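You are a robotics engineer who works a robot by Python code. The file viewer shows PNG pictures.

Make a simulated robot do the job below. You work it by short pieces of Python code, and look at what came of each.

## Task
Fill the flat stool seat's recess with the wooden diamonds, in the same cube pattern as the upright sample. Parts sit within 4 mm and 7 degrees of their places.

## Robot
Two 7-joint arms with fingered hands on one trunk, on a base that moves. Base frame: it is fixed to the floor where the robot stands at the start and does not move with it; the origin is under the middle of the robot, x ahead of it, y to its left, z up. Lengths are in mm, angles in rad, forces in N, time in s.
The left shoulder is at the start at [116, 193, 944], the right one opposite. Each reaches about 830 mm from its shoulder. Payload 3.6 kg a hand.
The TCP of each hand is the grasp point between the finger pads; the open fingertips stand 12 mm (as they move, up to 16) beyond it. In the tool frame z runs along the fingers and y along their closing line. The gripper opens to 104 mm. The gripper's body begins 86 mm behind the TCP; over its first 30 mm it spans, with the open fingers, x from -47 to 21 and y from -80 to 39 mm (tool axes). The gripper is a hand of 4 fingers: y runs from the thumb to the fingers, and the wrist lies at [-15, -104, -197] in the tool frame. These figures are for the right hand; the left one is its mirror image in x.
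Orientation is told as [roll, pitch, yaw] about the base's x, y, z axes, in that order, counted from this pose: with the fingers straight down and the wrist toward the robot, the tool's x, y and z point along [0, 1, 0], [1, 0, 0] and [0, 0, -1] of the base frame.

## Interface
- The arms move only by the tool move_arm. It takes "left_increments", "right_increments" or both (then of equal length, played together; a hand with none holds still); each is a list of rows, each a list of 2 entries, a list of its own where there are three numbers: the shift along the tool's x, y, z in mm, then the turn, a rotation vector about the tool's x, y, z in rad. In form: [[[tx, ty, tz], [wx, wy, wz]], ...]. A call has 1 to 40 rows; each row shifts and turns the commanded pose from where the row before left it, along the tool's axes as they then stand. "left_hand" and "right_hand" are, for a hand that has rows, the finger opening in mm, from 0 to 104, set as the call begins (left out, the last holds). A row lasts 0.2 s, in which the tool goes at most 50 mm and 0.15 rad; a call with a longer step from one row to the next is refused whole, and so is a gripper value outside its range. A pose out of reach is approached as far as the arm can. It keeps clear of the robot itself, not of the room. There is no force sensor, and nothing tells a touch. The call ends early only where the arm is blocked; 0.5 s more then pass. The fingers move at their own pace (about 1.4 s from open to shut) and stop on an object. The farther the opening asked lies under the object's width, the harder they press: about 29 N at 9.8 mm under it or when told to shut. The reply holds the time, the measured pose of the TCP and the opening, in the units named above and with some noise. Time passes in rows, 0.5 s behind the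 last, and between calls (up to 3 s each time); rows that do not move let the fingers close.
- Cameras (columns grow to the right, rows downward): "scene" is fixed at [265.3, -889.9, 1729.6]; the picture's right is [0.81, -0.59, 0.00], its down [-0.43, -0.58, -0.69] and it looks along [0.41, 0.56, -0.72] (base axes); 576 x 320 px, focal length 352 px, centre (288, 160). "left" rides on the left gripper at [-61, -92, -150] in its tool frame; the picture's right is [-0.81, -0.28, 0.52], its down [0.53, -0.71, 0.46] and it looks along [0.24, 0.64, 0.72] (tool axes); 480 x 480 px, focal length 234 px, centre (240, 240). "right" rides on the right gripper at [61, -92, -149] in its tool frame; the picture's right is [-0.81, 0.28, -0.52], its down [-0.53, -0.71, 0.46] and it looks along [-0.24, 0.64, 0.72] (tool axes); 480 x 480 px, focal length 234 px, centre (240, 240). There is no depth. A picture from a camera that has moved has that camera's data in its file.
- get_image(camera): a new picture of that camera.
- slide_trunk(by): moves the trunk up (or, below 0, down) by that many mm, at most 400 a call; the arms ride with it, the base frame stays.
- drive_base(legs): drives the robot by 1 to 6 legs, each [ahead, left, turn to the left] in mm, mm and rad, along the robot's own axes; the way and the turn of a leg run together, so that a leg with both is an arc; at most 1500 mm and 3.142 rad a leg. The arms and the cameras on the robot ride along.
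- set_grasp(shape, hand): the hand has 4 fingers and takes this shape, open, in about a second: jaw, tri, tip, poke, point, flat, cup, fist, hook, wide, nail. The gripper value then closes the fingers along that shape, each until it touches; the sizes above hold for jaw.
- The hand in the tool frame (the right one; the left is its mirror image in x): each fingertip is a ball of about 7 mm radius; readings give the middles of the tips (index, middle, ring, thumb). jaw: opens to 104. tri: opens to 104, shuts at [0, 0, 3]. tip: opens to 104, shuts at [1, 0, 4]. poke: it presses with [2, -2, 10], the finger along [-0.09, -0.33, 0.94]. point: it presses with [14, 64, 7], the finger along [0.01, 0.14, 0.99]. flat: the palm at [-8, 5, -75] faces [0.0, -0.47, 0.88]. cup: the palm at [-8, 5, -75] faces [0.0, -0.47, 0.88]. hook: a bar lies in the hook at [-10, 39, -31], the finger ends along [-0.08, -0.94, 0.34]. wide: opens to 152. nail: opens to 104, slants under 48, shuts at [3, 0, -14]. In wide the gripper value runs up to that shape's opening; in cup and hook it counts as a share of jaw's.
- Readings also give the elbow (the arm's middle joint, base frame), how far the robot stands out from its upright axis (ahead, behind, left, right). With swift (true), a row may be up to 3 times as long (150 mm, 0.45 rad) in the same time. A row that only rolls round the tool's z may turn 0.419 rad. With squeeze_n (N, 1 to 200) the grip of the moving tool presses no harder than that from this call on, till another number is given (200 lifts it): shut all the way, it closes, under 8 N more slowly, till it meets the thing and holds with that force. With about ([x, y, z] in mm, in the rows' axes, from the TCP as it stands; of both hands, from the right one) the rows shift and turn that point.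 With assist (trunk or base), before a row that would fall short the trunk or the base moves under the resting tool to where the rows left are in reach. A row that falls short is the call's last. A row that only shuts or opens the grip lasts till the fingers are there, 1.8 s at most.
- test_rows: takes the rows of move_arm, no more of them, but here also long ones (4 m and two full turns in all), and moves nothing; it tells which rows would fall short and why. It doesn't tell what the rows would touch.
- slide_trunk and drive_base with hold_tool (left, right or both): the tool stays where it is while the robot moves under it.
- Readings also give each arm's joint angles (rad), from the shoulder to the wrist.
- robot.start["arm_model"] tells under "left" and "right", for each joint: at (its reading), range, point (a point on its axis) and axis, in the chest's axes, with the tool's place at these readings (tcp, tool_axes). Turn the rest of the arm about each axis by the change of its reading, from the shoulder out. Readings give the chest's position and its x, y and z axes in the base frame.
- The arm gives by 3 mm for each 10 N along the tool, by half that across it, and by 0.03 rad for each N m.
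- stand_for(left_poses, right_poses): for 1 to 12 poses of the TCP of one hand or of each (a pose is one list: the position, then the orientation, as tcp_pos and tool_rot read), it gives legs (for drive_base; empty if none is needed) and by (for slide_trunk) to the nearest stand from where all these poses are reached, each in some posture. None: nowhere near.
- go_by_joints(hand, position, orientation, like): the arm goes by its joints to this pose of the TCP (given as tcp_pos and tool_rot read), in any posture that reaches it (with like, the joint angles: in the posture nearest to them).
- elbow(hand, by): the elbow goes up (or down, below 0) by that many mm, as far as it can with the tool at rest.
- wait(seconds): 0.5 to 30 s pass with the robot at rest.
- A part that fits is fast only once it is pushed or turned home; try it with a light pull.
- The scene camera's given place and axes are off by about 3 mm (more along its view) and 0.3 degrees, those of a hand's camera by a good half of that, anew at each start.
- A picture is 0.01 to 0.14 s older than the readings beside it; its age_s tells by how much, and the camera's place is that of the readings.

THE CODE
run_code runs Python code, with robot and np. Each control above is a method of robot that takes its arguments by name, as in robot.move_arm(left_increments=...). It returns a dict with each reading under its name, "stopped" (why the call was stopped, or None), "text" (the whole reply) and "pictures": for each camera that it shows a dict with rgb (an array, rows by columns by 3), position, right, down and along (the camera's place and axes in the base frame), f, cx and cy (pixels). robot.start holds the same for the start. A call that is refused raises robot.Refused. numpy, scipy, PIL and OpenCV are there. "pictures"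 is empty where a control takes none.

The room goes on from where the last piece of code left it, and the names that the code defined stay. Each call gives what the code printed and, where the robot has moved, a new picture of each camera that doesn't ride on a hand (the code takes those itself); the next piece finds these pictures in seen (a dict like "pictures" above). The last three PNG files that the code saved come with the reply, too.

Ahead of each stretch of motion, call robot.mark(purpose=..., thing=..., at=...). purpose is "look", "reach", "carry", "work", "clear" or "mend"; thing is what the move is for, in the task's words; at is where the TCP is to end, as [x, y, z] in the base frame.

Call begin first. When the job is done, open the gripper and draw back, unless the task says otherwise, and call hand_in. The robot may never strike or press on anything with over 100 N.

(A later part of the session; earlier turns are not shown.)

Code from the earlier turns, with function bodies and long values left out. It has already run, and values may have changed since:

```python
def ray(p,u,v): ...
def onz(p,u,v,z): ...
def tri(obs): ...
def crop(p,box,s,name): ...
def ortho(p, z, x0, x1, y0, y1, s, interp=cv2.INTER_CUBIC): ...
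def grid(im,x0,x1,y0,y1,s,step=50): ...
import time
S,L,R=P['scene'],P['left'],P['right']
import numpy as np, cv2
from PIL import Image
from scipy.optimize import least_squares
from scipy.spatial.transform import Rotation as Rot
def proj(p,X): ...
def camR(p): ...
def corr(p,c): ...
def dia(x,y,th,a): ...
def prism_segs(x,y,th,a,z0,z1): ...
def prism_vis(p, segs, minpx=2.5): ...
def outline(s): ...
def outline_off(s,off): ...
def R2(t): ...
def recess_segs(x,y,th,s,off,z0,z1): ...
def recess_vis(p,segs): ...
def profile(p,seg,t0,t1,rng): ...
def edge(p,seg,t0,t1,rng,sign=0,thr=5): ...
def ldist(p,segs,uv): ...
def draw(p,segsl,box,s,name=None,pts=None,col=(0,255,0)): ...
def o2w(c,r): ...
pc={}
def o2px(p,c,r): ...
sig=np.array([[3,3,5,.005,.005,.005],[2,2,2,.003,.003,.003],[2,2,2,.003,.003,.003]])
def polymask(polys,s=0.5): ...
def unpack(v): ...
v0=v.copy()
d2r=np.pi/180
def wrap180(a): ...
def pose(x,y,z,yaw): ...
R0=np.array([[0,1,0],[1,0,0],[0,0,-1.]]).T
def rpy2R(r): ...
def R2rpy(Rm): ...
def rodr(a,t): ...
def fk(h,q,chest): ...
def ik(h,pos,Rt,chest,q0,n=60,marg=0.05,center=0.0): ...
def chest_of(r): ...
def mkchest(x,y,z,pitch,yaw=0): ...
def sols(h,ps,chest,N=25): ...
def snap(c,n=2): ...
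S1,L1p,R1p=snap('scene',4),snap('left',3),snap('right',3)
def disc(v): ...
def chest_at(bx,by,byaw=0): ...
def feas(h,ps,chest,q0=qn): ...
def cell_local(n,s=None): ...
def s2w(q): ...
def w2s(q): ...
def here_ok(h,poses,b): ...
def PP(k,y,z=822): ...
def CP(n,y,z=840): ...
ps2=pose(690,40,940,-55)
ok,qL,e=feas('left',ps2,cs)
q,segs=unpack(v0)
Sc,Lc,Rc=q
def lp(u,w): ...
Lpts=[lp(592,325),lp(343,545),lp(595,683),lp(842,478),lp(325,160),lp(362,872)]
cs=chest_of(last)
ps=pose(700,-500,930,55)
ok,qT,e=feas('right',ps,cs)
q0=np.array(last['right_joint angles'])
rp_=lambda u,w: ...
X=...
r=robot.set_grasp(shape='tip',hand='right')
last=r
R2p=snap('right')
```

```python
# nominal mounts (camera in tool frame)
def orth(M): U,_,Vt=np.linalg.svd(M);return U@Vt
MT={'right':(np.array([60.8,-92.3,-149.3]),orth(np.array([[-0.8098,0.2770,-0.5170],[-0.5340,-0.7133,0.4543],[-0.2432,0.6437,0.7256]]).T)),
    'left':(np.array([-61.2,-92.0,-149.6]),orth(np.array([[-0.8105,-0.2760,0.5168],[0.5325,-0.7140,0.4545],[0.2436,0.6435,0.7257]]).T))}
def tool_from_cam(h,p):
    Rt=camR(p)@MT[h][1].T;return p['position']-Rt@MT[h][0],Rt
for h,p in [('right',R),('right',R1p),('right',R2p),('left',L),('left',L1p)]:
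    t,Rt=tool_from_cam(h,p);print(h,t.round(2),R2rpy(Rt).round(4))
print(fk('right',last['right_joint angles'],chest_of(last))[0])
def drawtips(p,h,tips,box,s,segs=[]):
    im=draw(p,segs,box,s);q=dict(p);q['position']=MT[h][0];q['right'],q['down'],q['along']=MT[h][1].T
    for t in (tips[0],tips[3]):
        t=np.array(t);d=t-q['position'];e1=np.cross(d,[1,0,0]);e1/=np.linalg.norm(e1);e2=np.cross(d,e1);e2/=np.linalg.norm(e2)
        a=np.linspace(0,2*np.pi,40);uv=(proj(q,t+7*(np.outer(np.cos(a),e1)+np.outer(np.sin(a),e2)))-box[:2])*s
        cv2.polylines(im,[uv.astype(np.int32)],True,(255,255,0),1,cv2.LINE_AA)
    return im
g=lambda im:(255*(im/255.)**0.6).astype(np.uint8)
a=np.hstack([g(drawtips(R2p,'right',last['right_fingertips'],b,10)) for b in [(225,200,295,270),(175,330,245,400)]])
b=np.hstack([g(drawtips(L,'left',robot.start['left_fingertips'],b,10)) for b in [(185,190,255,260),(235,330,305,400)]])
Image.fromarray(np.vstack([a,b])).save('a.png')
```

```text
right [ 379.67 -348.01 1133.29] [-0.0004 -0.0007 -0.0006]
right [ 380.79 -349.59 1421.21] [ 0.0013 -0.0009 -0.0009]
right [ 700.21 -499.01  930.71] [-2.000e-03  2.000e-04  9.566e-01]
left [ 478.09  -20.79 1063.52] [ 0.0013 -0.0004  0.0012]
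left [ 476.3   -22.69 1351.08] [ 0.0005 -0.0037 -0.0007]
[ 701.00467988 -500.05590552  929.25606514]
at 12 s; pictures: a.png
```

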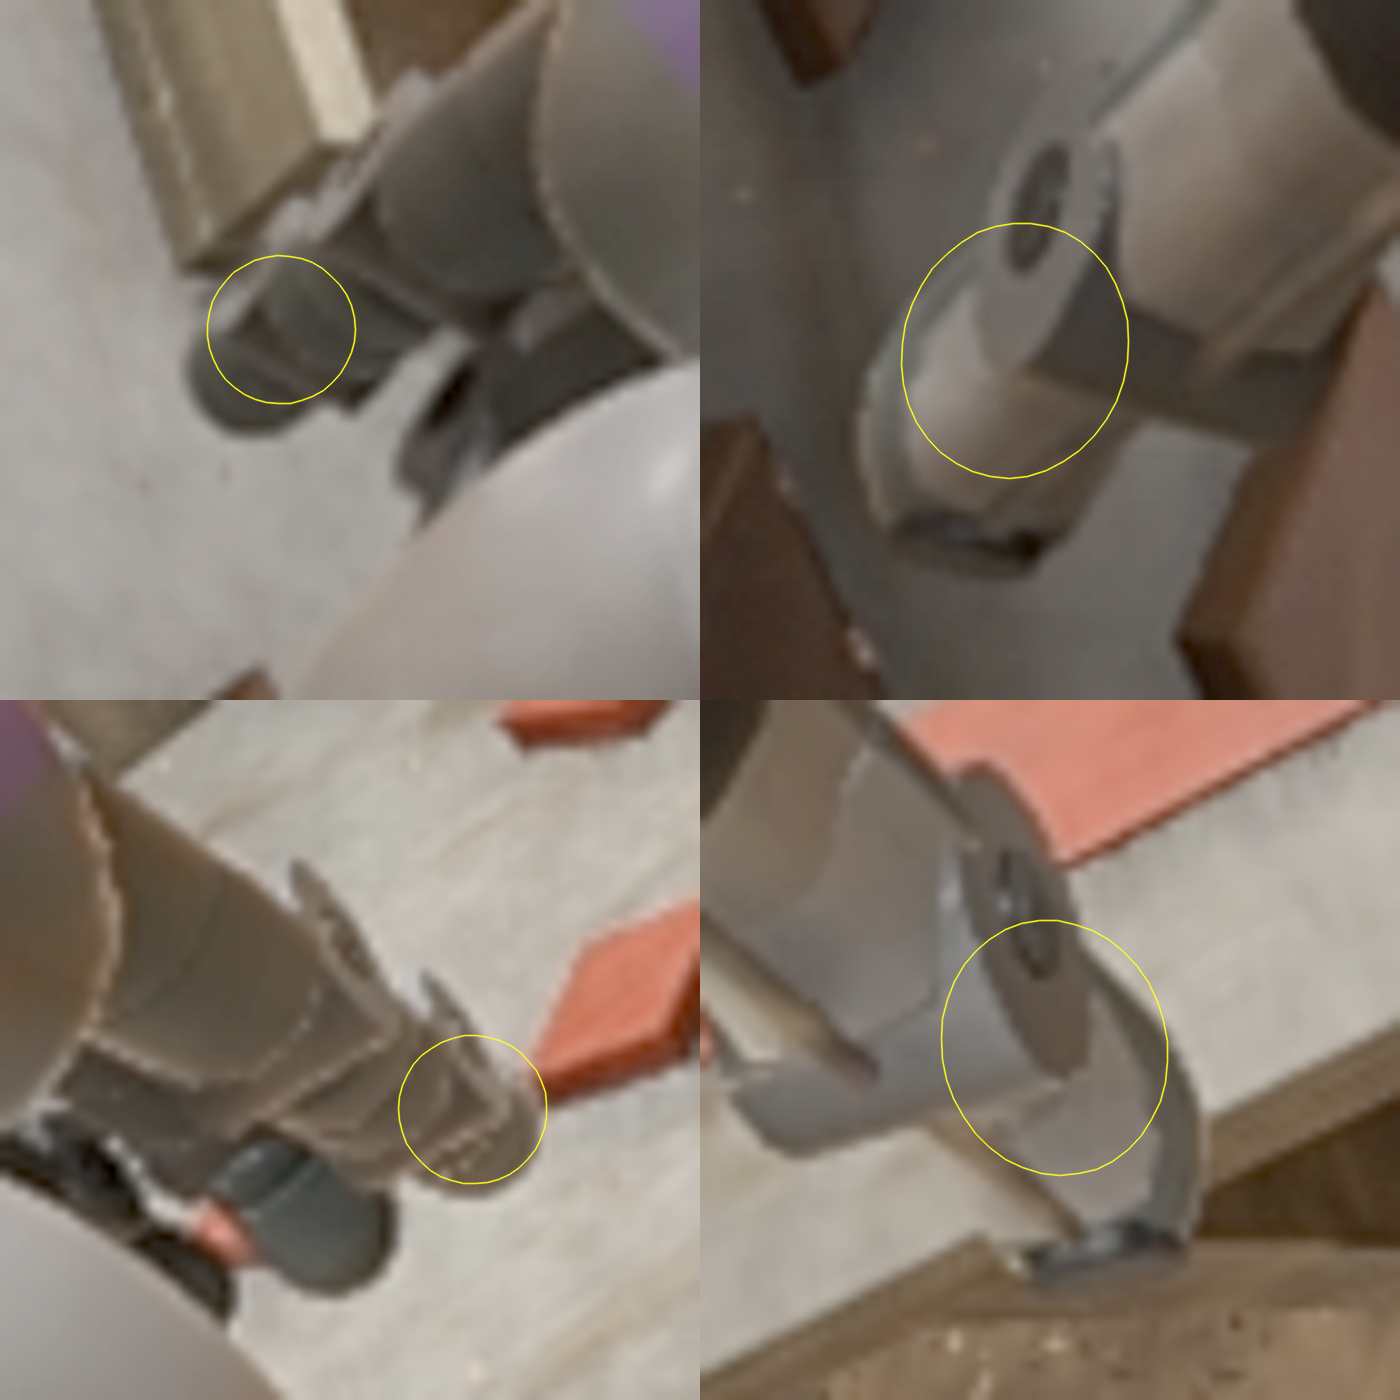

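```python
src=r'''
def P2T(v):  # x,y,z,yaw(deg),rx,ry(deg, tool tilt)
    v=np.asarray(v,float)
    return v[:3].copy(),Rot.from_euler('z',v[3]*d2r).as_matrix()@R0@Rot.from_rotvec([v[4]*d2r,v[5]*d2r,0]).as_matrix()
def T2P(t,Rt):
    z=Rt[:,2];ax=np.cross(z,[0,0,-1.]);s=np.linalg.norm(ax)
    Rs=Rot.from_rotvec(ax/s*np.arcsin(min(s,1))).as_matrix()@Rt if s>1e-9 else Rt
    yaw=np.arctan2(Rs[1,1],Rs[0,1]);w=Rot.from_matrix(Rs.T@Rt).as_rotvec()
    return np.r_[t,yaw/d2r,w[0]/d2r,w[1]/d2r]
def reading(h,r): return T2P(np.array(r[h+'_tcp_pos']),rpy2R(r[h+'_tool_rot']))
def V(x,y,z,yaw,rx=0,ry=0): return np.array([x,y,z,yaw,rx,ry],float)
def dense(W,blend=25):
    W=[np.array(w,float) for w in W];out=[W[0]]
    def line(a,b): out.extend(a+(b-a)*t for t in np.linspace(0,1,40)[1:])
    for i in range(1,len(W)-1):
        a,b,c=W[i-1],W[i],W[i+1];bl=blend[i-1] if np.ndim(blend) else blend
        f0=min(0.5 if i>1 else 0.8,bl/max(np.linalg.norm((a-b)[:3]),1e-6));f1=min(0.5 if i<len(W)-2 else 0.8,bl/max(np.linalg.norm((c-b)[:3]),1e-6))
        p0=b+(a-b)*f0;p1=b+(c-b)*f1;line(out[-1],p0)
        out.extend((1-t)**2*p0+2*t*(1-t)*b+t*t*p1 for t in np.linspace(0,1,30)[1:])
    line(out[-1],W[-1]);return np.array(out)
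def sample_path(W,v=40,w=0.135,blend=25,v0=10,v1=6,acc=12,n=None):
    D=dense(W,blend);d=np.diff(D,axis=0)
    ds=np.maximum(np.linalg.norm(d[:,:3],axis=1),np.linalg.norm(d[:,3:],axis=1)*d2r*v/w)+1e-9
    s=np.r_[0,np.cumsum(ds)];sm=(s[1:]+s[:-1])/2
    sp=np.minimum(v,np.minimum(np.sqrt(v0**2+2*acc*sm),np.sqrt(v1**2+2*acc*0.7*(s[-1]-sm))))
    T=np.r_[0,np.cumsum(ds/sp)];N=max(n or 1,int(np.ceil(T[-1]-1e-6)))
    tt=np.linspace(0,T[-1],N+1)
    return np.stack([np.interp(tt,T,D[:,k]) for k in range(6)],1)
def to_rows(Q):
    rows=[]
    for a,b in zip(Q[:-1],Q[1:]):
        ta,Ra=P2T(a);tb,Rb=P2T(b)
        rows.append([[float(x) for x in Ra.T@(tb-ta)],[float(x) for x in Rot.from_matrix(Ra.T@Rb).as_rotvec()]])
    return rows
ZERO=[[0.,0.,0.],[0.,0.,0.]]
def test(h,W,start=None,**kw):
    Q=sample_path([cmd[h] if start is None else start]+list(W),**kw)
    r=robot.test_rows(**{h+'_increments':to_rows(Q)});return len(Q)-1,r['text']
def play(QQ,grip={},squeeze=None,quiet=False):
    global last
    n=max(len(Q) for Q in QQ.values());kw={}
    for h,Q in QQ.items():
        rows=to_rows(Q);kw[h+'_increments']=rows+[ZERO]*(n-len(Q))
        if h in grip: kw[h+'_hand']=float(grip[h])
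    if squeeze: kw['squeeze_n']=squeeze
    r=robot.move_arm(**kw);last=r
    for h,Q in QQ.items():
        cmd[h]=Q[-1].copy();m=reading(h,r);e=m-cmd[h];e[3]=(e[3]+180)%360-180
        LOG.append((h,cmd[h].copy(),m,r[h+'_width'],r[h+'_fingertips'],r[h+'_joint angles'],r['time_s']))
        if not quiet: print(f"{h} t={r['time_s']} rows={n-1} cmd={cmd[h].round(1)} err={e.round(1)} w={r[h+'_width']} tips={r[h+'_fingertips'][0]},{r[h+'_fingertips'][3]} elb={r[h+'_elbow']} q4={r[h+'_joint angles'][3]}")
        if np.abs(e[:3]).max()>4: print('!!! far from command',h,e.round(1))
    if r['stopped']: print('STOPPED',r['stopped']);raise RuntimeError('stopped: '+r['text'])
    return r
def go(h,W,grip=None,squeeze=None,**kw):
    Q=sample_path([cmd[h]]+list(W),**kw)
    return play({h:Q},{} if grip is None else {h:grip},squeeze)
def hold(h,grip,squeeze=None,n=1):
    return play({h:np.array([cmd[h]]*(n+1))},{h:grip},squeeze)
'''
open('mot.py','w').write(src);exec(src)
np.set_printoptions(suppress=True,linewidth=200)
LOG=[]
cmd={'right':V(700,-500,930,55),'left':reading('left',last)}
print(cmd)
W=[V(730,-90,1050,-45),V(*pc['L2'][:2],862,-79.5)]
print(test('left',W,blend=150,v=45))
```

```text
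{'right': array([ 700., -500.,  930.,   55.,    0.,    0.]), 'left': array([ 784.7       , -272.5       , 1354.6       ,   -0.11424778,   -0.34377491,    0.11459018])}
(16, 'every row is in reach\nleft fingertips at the last pose, as now bent (base frame): [[660.0, -65.0, 858.0], [677.0, -63.0, 857.0], [693.0, -61.0, 861.0], [644.0, 51.0, 859.0]]')
at 14 s; pictures: scene
```

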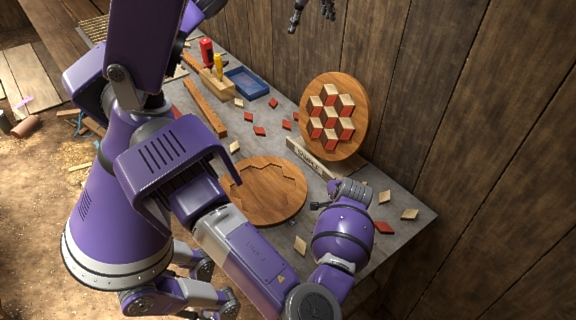

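```python
robot.mark(purpose='reach',thing='light wooden diamond',at=[656,-7,824])
last=robot.set_grasp(shape='tip',hand='left')
r=go('left',W,grip=50,blend=150,v=45)
print(r['text'])
A1=snap('left');B1=snap('right')
print(T2P(*tool_from_cam('left',A1)).round(2),T2P(*tool_from_cam('right',B1)).round(2))
crop(A1,(0,0,480,480),2,'a.png');crop(B1,(0,0,480,480),2,'b.png')
```

```text
left t=18.6 rows=16 cmd=[656.4  -6.8 862.  -79.5   0.    0. ] err=[-1.6  1.  -0.9  0.1 -0.1 -0.1] w=48.5 tips=[0.8, 31.9, 3.8],[0.6, -31.7, 2.8] elb=[431.0, 242.0, 1182.6] q4=1.99
time_s: 18.6
left_tcp_pos: [654.8, -5.8, 861.1]
left_tool_rot: [-0.001, -0.001, -1.386]
left_width: 48.5
left_shape: tip
left_fingertips: [[0.8, 31.9, 3.8], [8.9, -4.5, -46.6], [24.4, -7.9, -55.2], [0.6, -31.7, 2.8]]
left_joint angles: [1.206, 1.37, -1.368, 1.99, 1.831, -0.74, -1.079]
left_elbow: [431.0, 242.0, 1182.6]
right_tcp_pos: [700.2, -500.1, 929.7]
right_tool_rot: [0.0, 0.001, 0.956]
right_width: 97.7
right_shape: tip
right_fingertips: [[0.5, 58.4, 1.9], [-9.1, -3.4, -47.2], [-25.0, -6.9, -55.2], [-0.1, -59.8, 2.5]]
right_joint angles: [0.6, 1.309, -0.461, 2.11, 1.478, -0.913, -0.41]
right_elbow: [405.2, -739.6, 1155.4]
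left joints allow a turn about the tool's z of: [2.967, -0.349]
trunk travel left (down, up): [-463.0, 73.0]
robot x, y, heading: [304.8, -250.3, -0.001]
stands out: [449.0, 260.0, 559.0, 564.0]
chest position: [339.6, -251.7, 1244.9]
chest axes: [[0.9325, -0.0014, -0.3612], [0.0016, 1.0, 0.0], [0.3612, -0.0006, 0.9325]]
[654.64  -8.84 860.53 -79.47  -0.17  -0.05] [ 700.2  -499.13  930.69   54.82    0.03   -0.12]
at 19 s; pictures: scene, a.png, b.png
```

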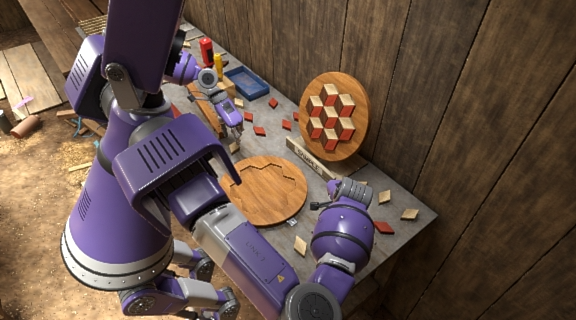

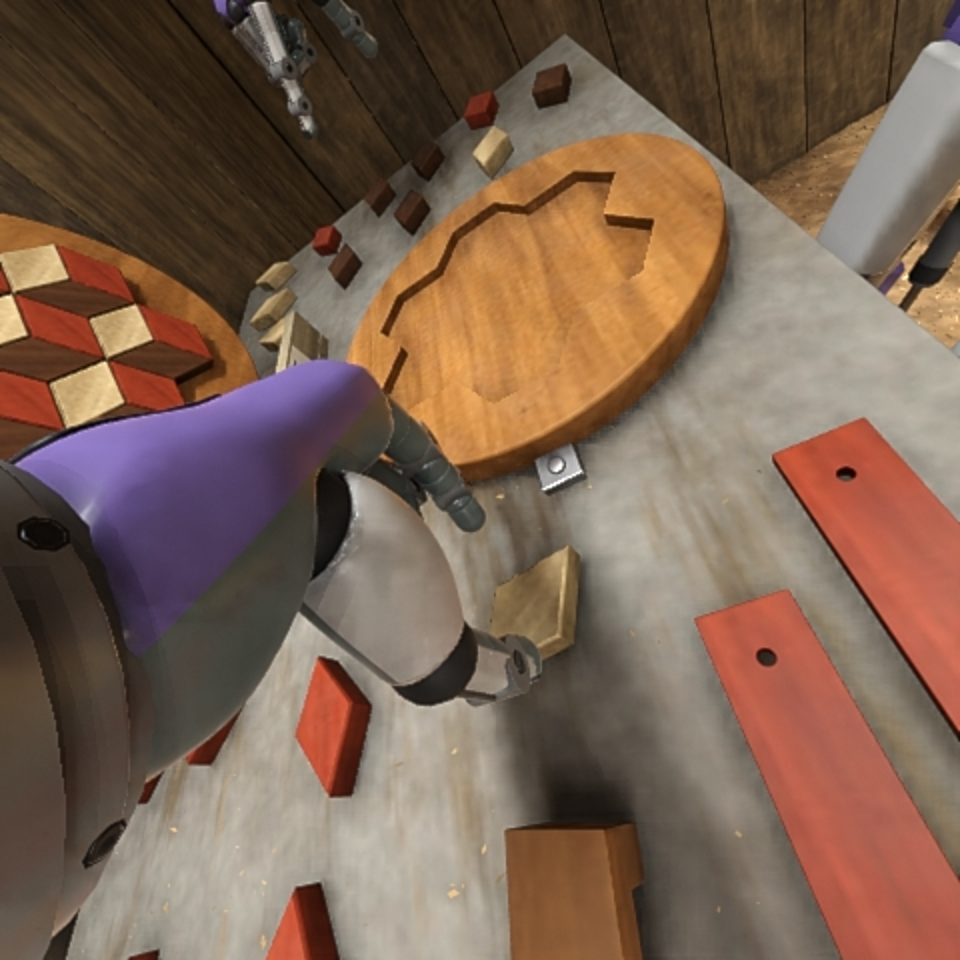

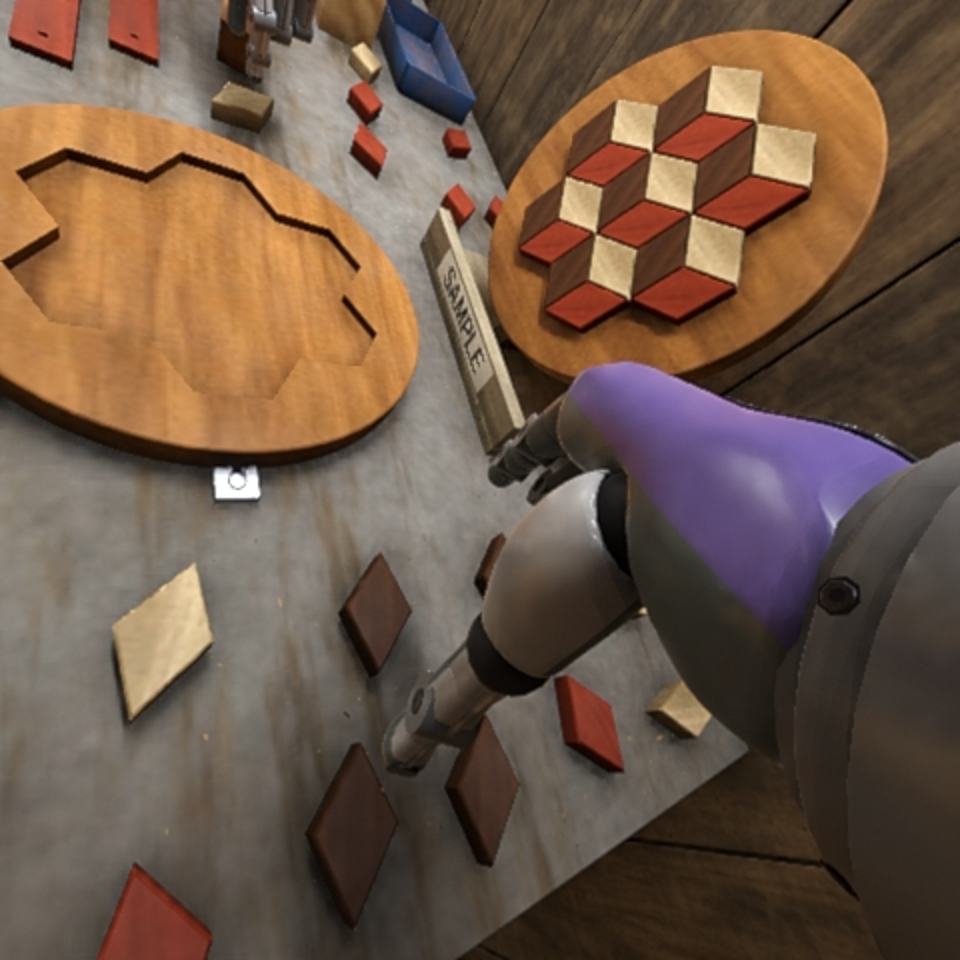

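```python
a=draw(A1,[],(215,235,305,355),9);b=draw(A1,[],(130,315,200,405),12);c=draw(B1,[],(45,275,115,365),12)
Image.fromarray(np.hstack([a,b])).save('a.png');Image.fromarray(c).save('b.png')
crop(A1,(90,0,220,80),9,'c.png')
```

```text
at 19 s; pictures: a.png, b.png, c.png
```

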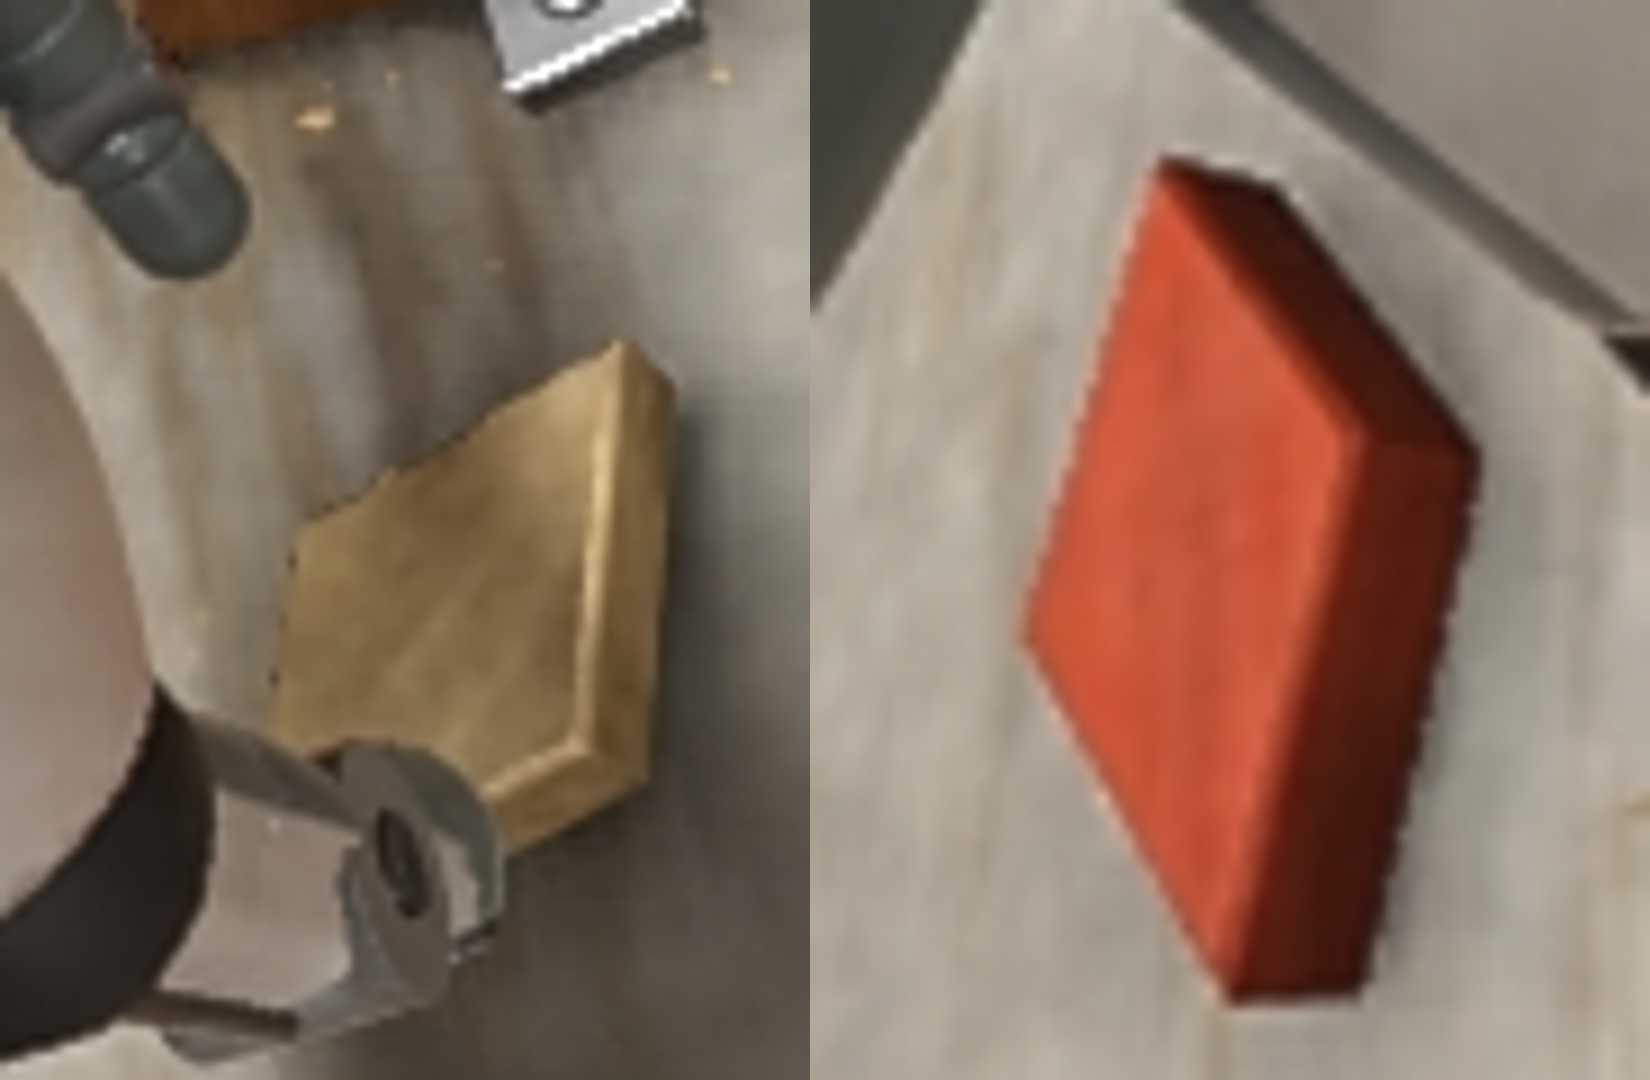

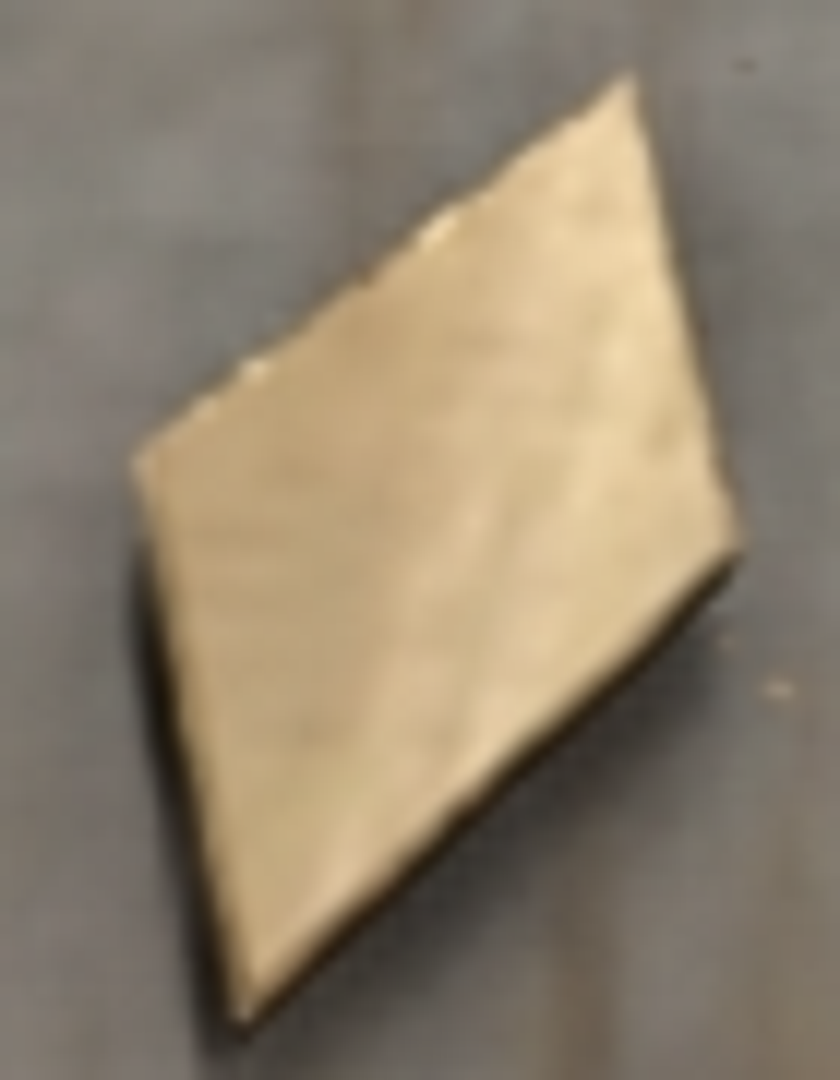

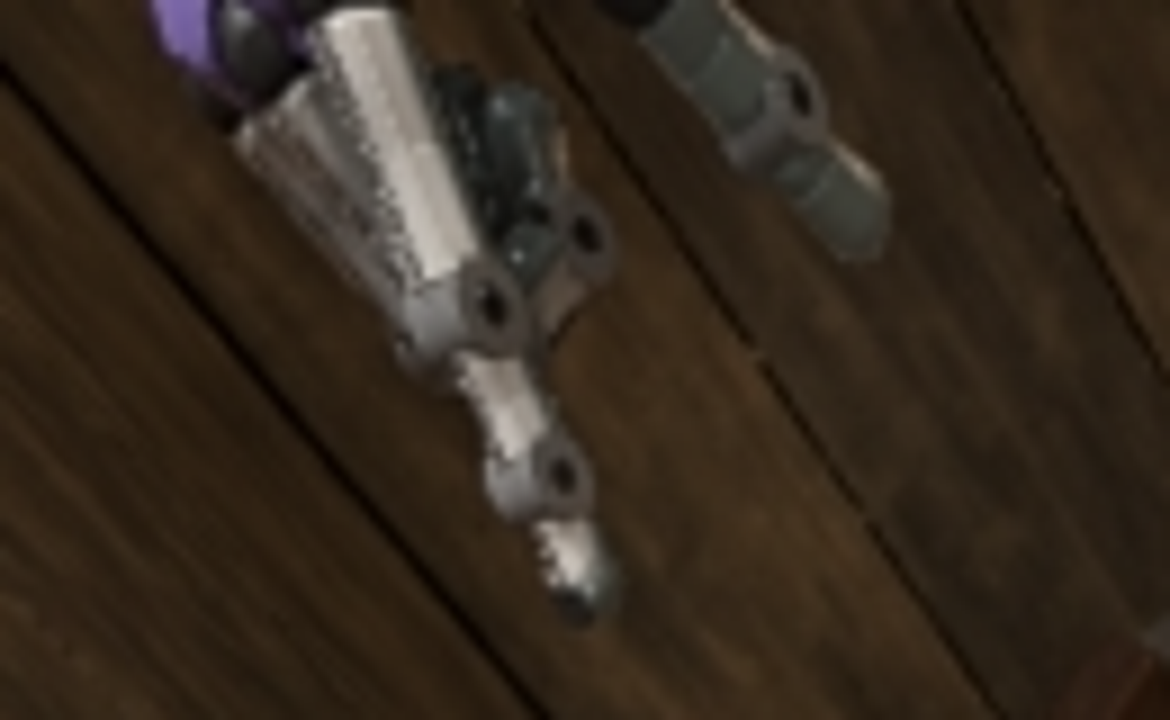

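```python
src=r'''
from scipy.sparse import lil_matrix
def local_segs(a,h,c):
    O=dia(0,0,0,a);I=dia(0,0,0,a-2*c/0.8660254);Mi=(O+I)/2
    def ring(Vv,z):
        Q=np.c_[Vv,[z]*4];return np.stack([Q,np.roll(Q,-1,0)],1)
    return np.concatenate([ring(I,h),ring(O,h-c),ring(O,0),np.stack([np.c_[O,[h-c]*4],np.c_[O,[0]*4]],1),ring(Mi,h-c/2)])
NRM=np.array([[np.cos(t),np.sin(t),0] for t in np.array([60,120,240,300])*np.pi/180])
def poseR(q): # x,y,th,z,rx,ry
    Rz=Rot.from_euler('z',q[2]).as_matrix()
    return Rot.from_rotvec([q[4],q[5],0]).as_matrix()@Rz if len(q)>4 and (q[4] or q[5]) else Rz
def world_segs(q,ls): return ls@poseR(q).T+[q[0],q[1],q[3]]
def hits_prism(cam,X,q,a,h,grow=0.0):
    Rm=poseR(q);o=(cam-[q[0],q[1],q[3]])@Rm;x=(X-[q[0],q[1],q[3]])@Rm;d=x-o
    N=np.r_[NRM,[[0,0,1],[0,0,-1]]];b=np.r_[[a*0.4330127+grow]*4,h-0.3+grow,grow]
    num=b-N@o;den=d@N.T;t=num/np.where(np.abs(den)<1e-9,1e-9,den)
    tin=np.where(den<0,t,-1).max(-1);tout=np.where(den>0,t,2).min(-1)
    return (tin<tout)&(tin<1)&(tout>0)
def atz(cam,X,z): return cam[:2]+(X[...,:2]-cam[:2])*((z-cam[2])/(X[...,2]-cam[2]))[...,None]
def occluded(cam,X,G,poses,skip=None,rim=True):
    oc=np.zeros(len(X),bool)
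    for k,q in poses.items():
        if k!=skip and np.hypot(q[0]-X[0,0],q[1]-X[0,1])<170: oc|=hits_prism(cam,X,q,G['a'],G['h'],0.3)
    if rim:
        Y=atz(cam,X,G['zr']);poly=(outline_off(G['s'],G['off'])@R2(G['sth']).T+[G['sx'],G['sy']]).astype(np.float32)
        for i in range(len(X)):
            if X[i,2]<G['zr']-0.3 and np.hypot(Y[i,0]-G['sx'],Y[i,1]-G['sy'])<149 and cv2.pointPolygonTest(poly,(float(Y[i,0]),float(Y[i,1])),True)<0.8: oc[i]=True
    n=np.array([-0.92,-0.03,0.39]);c=np.array([915,-230,980.]);d=X-cam;t=((c-cam)@n)/(d@n)
    oc|=(t>0)&(t<1)&(np.linalg.norm(cam+d*t[:,None]-c,axis=1)<160)
    for xb in (822,845):
        t=(xb-cam[0])/d[:,0];Y=cam+d*t[:,None];oc|=(t>0)&(t<1)&(Y[:,1]>-368)&(Y[:,1]<-100)&(Y[:,2]<865)
    return oc
def subsegs(p,sg,px=9):
    Lp=np.linalg.norm(np.diff(proj(p,sg),axis=0));m=min(0.3,max(2.0/max(Lp,1),0.08));n=int(np.clip(round(Lp*(1-2*m)/px),1,8))
    e=np.linspace(m,1-m,n+1);return list(zip(e[:-1],e[1:])),Lp
def pxw(p,s1,s2):
    a,b=proj(p,s1);c=proj(p,s2.mean(0));d=(b-a)/np.linalg.norm(b-a);return abs(d[0]*(c-a)[1]-d[1]*(c-a)[0])
def inview(p,X,m=30):
    if (X-p['position'])@p['along']<40: return False
    u,w=proj(p,X);return -m<u<p['rgb'].shape[1]+m and -m<w<p['rgb'].shape[0]+m
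def piece_edges(p,k,G,poses,rng,px=9):
    q=poses[k];out=[]
    if not inview(p,np.array([q[0],q[1],q[3]])): return out
    sg=world_segs(q,local_segs(G['a'],G['h'],G['c']));Rm=poseR(q);cam=p['position'];lst=[]
    face=[(Rm@NRM[i])@(cam-sg[8+i].mean(0))>0 for i in range(4)]
    for i in range(4):
        if face[i]:
            w=pxw(p,sg[4+i],sg[8+i])
            if w>2.5: lst+=[(8+i,1.),(16+i,0.3)]
            else: lst+=[(4+i,0.2)]
        else:
            w=pxw(p,sg[4+i],sg[i])
            lst.append(((4+i) if (Rm@(NRM[i]+[0,0,1]))@(cam-sg[i].mean(0))>0 else i,1. if w<0.8 else 0.6))
        if face[i]!=face[i-1] and np.linalg.norm(np.diff(proj(p,sg[12+i]),axis=0))>7: lst.append((12+i,0.7))
    for e,wt in lst:
        ss,Lp=subsegs(p,sg[e],px)
        if Lp<6: continue
        for t0,t1 in ss:
            X=sg[e,0]+np.outer([t0,(t0+t1)/2,t1],sg[e,1]-sg[e,0])
            if occluded(cam,X,G,poses,k).any(): continue
            r=edge(p,sg[e],t0,t1,rng,0,thr=3.5)
            if r: out.append((e,*r[0],wt*min(1,r[1]/20)))
    return out
def seat_segs(G): return recess_segs(G['sx'],G['sy'],G['sth'],G['s'],G['off'],G['zf'],G['zr'])
def seat_edges(p,G,poses,rng,px=9):
    out=[]
    if not inview(p,np.array([G['sx'],G['sy'],G['zr']]),200): return out
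    sg=seat_segs(G);face,w=recess_vis(p,sg);lst=[]
    for e in range(18):
        if not inview(p,sg[e].mean(0)): continue
        if not face[e]: lst.append((e,0,1.))
        elif w[e]>2.2: lst+=[(e,1,1.),(18+e,-1,1.)]
    for e,sn,wt in lst:
        ss,Lp=subsegs(p,sg[e],px)
        if Lp<6: continue
        for t0,t1 in ss:
            X=sg[e,0]+np.outer([t0,(t0+t1)/2,t1],sg[e,1]-sg[e,0])
            if occluded(p['position'],X,G,poses,None,e>=18).any(): continue
            r=edge(p,sg[e],t0,t1,rng,sn,thr=3)
            if r: out.append((e,*r[0],wt*min(1,r[1]/20)))
    return out
def visible_segs(p,G,poses):
    out=list(seat_segs(G)[:18])
    for k,q in poses.items():
        if not inview(p,np.array([q[0],q[1],q[3]])): continue
        sg=world_segs(q,local_segs(G['a'],G['h'],G['c']));Rm=poseR(q)
        for i in range(4):
            out.append(sg[4+i])
            if (Rm@NRM[i])@(p['position']-sg[8+i].mean(0))>0 and not occluded(p['position'],sg[8+i].mean(0)[None],G,poses,k)[0]: out.append(sg[8+i])
    return [s for s in out if inview(p,s[0],100) and inview(p,s[1],100)]
'''
open('vis2.py','w').write(src);exec(src)
G=dict(zip(['a','h','zt','sx','sy','sth','s','off','zr','zf'],v0[18:28]));G['c']=1.0
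def mirror(m): return m[:,::-1].copy()
MASK_OPEN={'left':L['mask'],'right':R['mask']}
mL50=polymask([[(0,440),(320,350),(375,365),(440,430),(492,510),(485,535),(462,540),(440,520),(468,615),(500,630),(530,630),(548,660),(540,690),(480,712),(400,708),(305,625),(190,750),(50,960),(0,960)]])
MASK_50={'left':mL50,'right':mirror(mL50)}
for p,m in [(L1p,L['mask']),(R1p,R['mask']),(B1,R['mask']),(R2p,R['mask']),(A1,mL50)]: p['mask']=m
S['cam']='scene';L['cam']='left';R['cam']='right'
GK=['a','h','zt','sx','sy','sth','s','off','zr','zf','c']
MOUNT={'scene':v0[:6].copy(),'left':v0[6:12].copy(),'right':v0[12:18].copy()}
def bundle(imgs,rngs=(3,2,1.5,1.2),sp=(0.8,0.0015)):
    global G
    cn=['scene','left','right'];names=list(pc)
    v=np.r_[[G[k] for k in GK],np.ravel([MOUNT[c] for c in cn]),np.ravel([p.get('dc',np.zeros(6)) for p in imgs]),np.ravel([pc[k][:3] for k in names])]
    n0=len(GK);n1=n0+18;n2=n1+6*len(imgs)
    def un(v):
        g=dict(zip(GK,v[:n0]));mt=v[n0:n1].reshape(3,6);dc=v[n1:n2].reshape(-1,6);Q=v[n2:].reshape(-1,3)
        return g,[corr(p,mt[cn.index(p['cam'])]+dc[i]) for i,p in enumerate(imgs)],{k:np.r_[Q[i],g['zt']] for i,k in enumerate(names)},mt,dc
    for rng in rngs:
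        g,cams,poses,mt,dc=un(v);M=[]
        for ci,p in enumerate(cams):
            gone=imgs[ci].get('gone',[]);ps={k:q for k,q in poses.items() if k not in gone}
            for oi,k in enumerate(names):
                if k in ps: M+=[(ci,oi*20+m[0],*m[1:]) for m in piece_edges(p,k,g,ps,rng)]
            M+=[(ci,len(names)*20+m[0],*m[1:]) for m in seat_edges(p,g,ps,rng)]
        M=np.array(M);idx=M[:,1].astype(int);sel=[M[:,0]==ci for ci in range(len(imgs))]
        def res(v):
            g,cams,poses,mt,dc=un(v);ls=local_segs(g['a'],g['h'],g['c']);A=np.concatenate([world_segs(poses[k],ls) for k in names]+[seat_segs(g)]);r=np.zeros(len(M))
            for ci,k in enumerate(sel): r[k]=ldist(cams[ci],A[idx[k]],M[k,2:4])*M[k,4]/0.3
            r=r/np.sqrt(np.sqrt(1+r*r))
            sd=np.array([[1e-3]*3+[1e-6]*3 if p['cam']=='scene' else [sp[0]]*3+[sp[1]]*3 for p in imgs])
            return np.r_[r,(mt/(sig*[[1],[0.7],[0.7]])).ravel(),(dc/sd).ravel(),g['off']/1,(g['c']-1)/0.3]
        o=least_squares(res,v,x_scale='jac',max_nfev=15);v=o.x
        print(len(M),np.median(np.abs(o.fun)).round(2),dict(zip(GK,v[:n0].round(3))))
    G,cams,poses,mt,dc=un(v)
    for i,c in enumerate(cn): MOUNT[c]=mt[i].copy();print(c,mt[i].round(4))
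    for i,p in enumerate(imgs): p['dc']=dc[i].copy();print(p['cam'],sel[i].sum(),dc[i].round(4))
    for k in names: pc[k]=poses[k][:3].copy()
    return cams,poses,M
imgs=[S,L,R,L1p,R1p,B1,A1]
t=time.time();cams,poses,M=bundle(imgs);print(time.time()-t)
draw(cams[-1],visible_segs(cams[-1],G,poses),(110,20,380,410),4,'a.png',M[M[:,0]==6,2:4])
draw(cams[-2],visible_segs(cams[-2],G,poses),(0,10,330,480),3,'b.png',M[M[:,0]==5,2:4]);
```

```text
783 0.27 {'a': np.float64(40.95), 'h': np.float64(16.299), 'zt': np.float64(800.62), 'sx': np.float64(633.875), 'sy': np.float64(-240.601), 'sth': np.float64(0.031), 's': np.float64(42.138), 'off': np.float64(0.049), 'zr': np.float64(824.12), 'zf': np.float64(815.969), 'c': np.float64(0.936)}
811 0.25 {'a': np.float64(41.121), 'h': np.float64(16.319), 'zt': np.float64(800.679), 'sx': np.float64(634.087), 'sy': np.float64(-240.511), 'sth': np.float64(0.031), 's': np.float64(42.127), 'off': np.float64(0.081), 'zr': np.float64(824.191), 'zf': np.float64(816.036), 'c': np.float64(0.974)}
811 0.25 {'a': np.float64(41.147), 'h': np.float64(16.306), 'zt': np.float64(800.659), 'sx': np.float64(634.068), 'sy': np.float64(-240.509), 'sth': np.float64(0.031), 's': np.float64(42.114), 'off': np.float64(0.077), 'zr': np.float64(824.226), 'zf': np.float64(816.074), 'c': np.float64(0.969)}
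814 0.25 {'a': np.float64(41.162), 'h': np.float64(16.298), 'zt': np.float64(800.632), 'sx': np.float64(634.059), 'sy': np.float64(-240.513), 'sth': np.float64(0.031), 's': np.float64(42.118), 'off': np.float64(0.069), 'zr': np.float64(824.208), 'zf': np.float64(816.057), 'c': np.float64(0.961)}
scene [-1.7202  0.5    -1.4938  0.0004 -0.0013 -0.0006]
left [ 0.4296 -0.7166  1.6409  0.0009 -0.002   0.0001]
right [ 1.6718 -0.7806  0.2127  0.003   0.002   0.0021]
scene 86 [-0.  0. -0.  0. -0. -0.]
left 111 [ 0.0055  0.3617 -0.2195  0.0002  0.0011 -0.0002]
right 79 [ 0.6795 -0.2104  0.1478  0.0008  0.0008  0.001 ]
left 78 [-0.4353 -0.2015  0.8048  0.     -0.0022  0.0008]
right 76 [ 0.0606 -0.2415 -0.2614  0.0009 -0.0001  0.0001]
right 224 [-0.1942  0.1969  0.1831 -0.0001  0.0003 -0.    ]
left 160 [ 0.5701 -0.3942 -0.0495  0.0003  0.0001 -0.0005]
19.58729648590088
at 19 s; pictures: a.png, b.png
```

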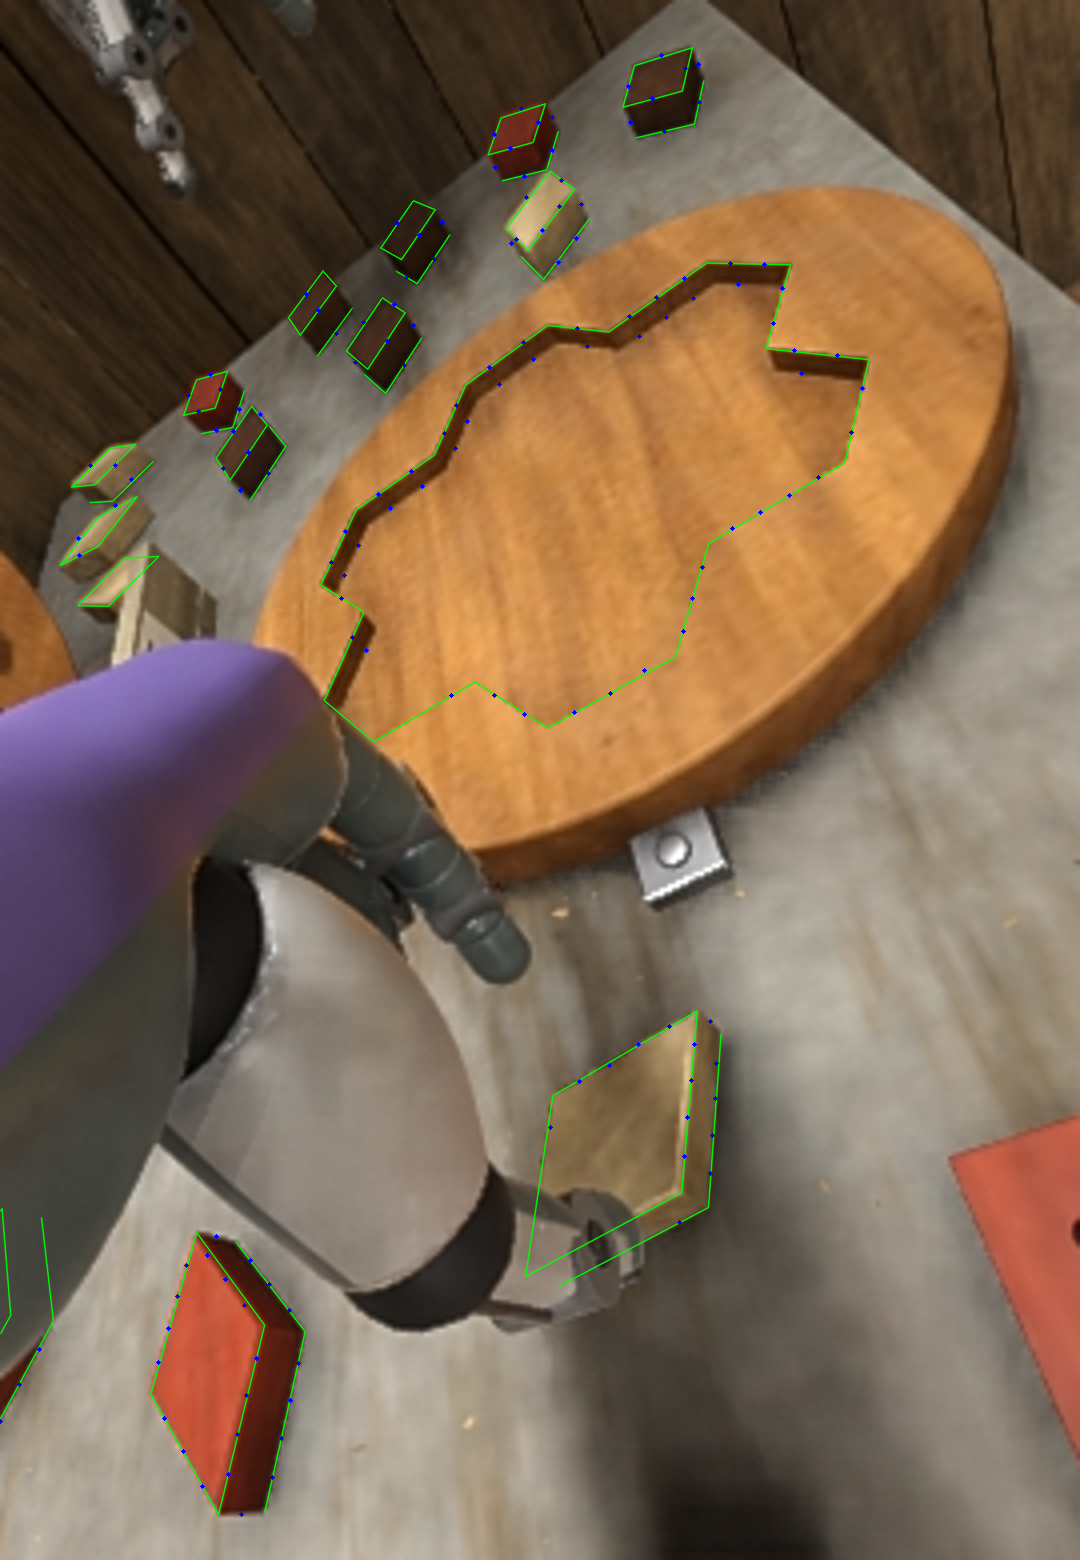

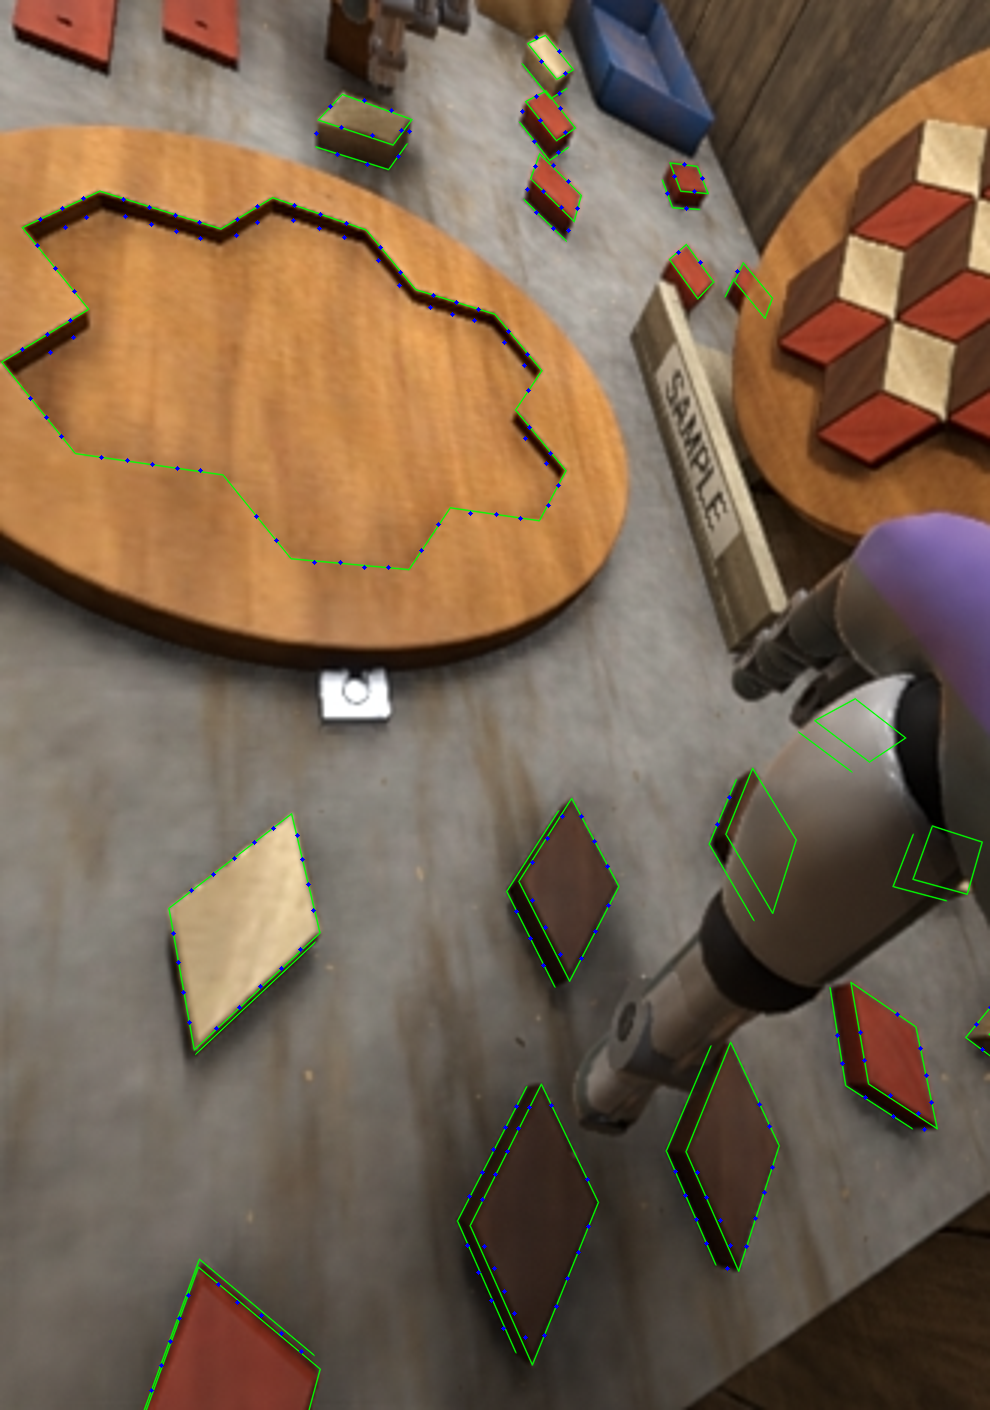

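```python
def cam_in_tool(h):
    q=dict(f=233.8,cx=240.,cy=240.,position=MT[h][0]);q['right'],q['down'],q['along']=MT[h][1].T
    return corr(q,MOUNT[h])
def tool_from_cal(h,p):
    c=cam_in_tool(h);Rt=camR(p)@camR(c).T;return p['position']-Rt@c['position'],Rt
def circ(p,X,r=7):
    d=X-p['position'];e1=np.cross(d,[1,0.1,0]);e1/=np.linalg.norm(e1);e2=np.cross(d,e1);e2/=np.linalg.norm(e2)
    a=np.linspace(0,2*np.pi,25);Q=X+r*(np.outer(np.cos(a),e1)+np.outer(np.sin(a),e2));return list(np.stack([Q[:-1],Q[1:]],1))
def tipsW(h,T,r): return [T[0]+T[1]@np.array(r[h+'_fingertips'][i]) for i in (0,3)]
TL=tool_from_cal('left',cams[-1]);TR=tool_from_cal('right',cams[-2])
print(T2P(*TL).round(2),T2P(*TR).round(2),pc['L2'])
cl=sum([circ(cams[-1],X) for X in tipsW('left',TL,last)],[]);cr=sum([circ(cams[-2],X) for X in tipsW('right',TR,last)],[])
cl2=sum([circ(cams[-2],X) for X in tipsW('left',TL,last)],[]);cr2=sum([circ(cams[-1],X) for X in tipsW('right',TR,last)],[])
a=np.hstack([g(draw(cams[-1],cl,(210,235,260,285),10)),g(draw(cams[-1],cl,(230,305,280,355),10)),g(draw(cams[-2],cl2,(105,5,155,55),10))])
b=np.hstack([g(draw(cams[-2],cr,(230,205,280,255),10)),g(draw(cams[-1],cr2,(125,25,175,75),10)),g(draw(cams[-1],cr2,(155,0,205,50),10))])
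Image.fromarray(np.vstack([a,b])).save('a.png')
```

```text
[653.93  -9.1  860.45 -79.46  -0.19  -0.07] [ 700.19 -499.22  930.39   54.81    0.02   -0.13] [658.93930251  -7.12425855   0.71304452]
at 19 s; pictures: a.png
```

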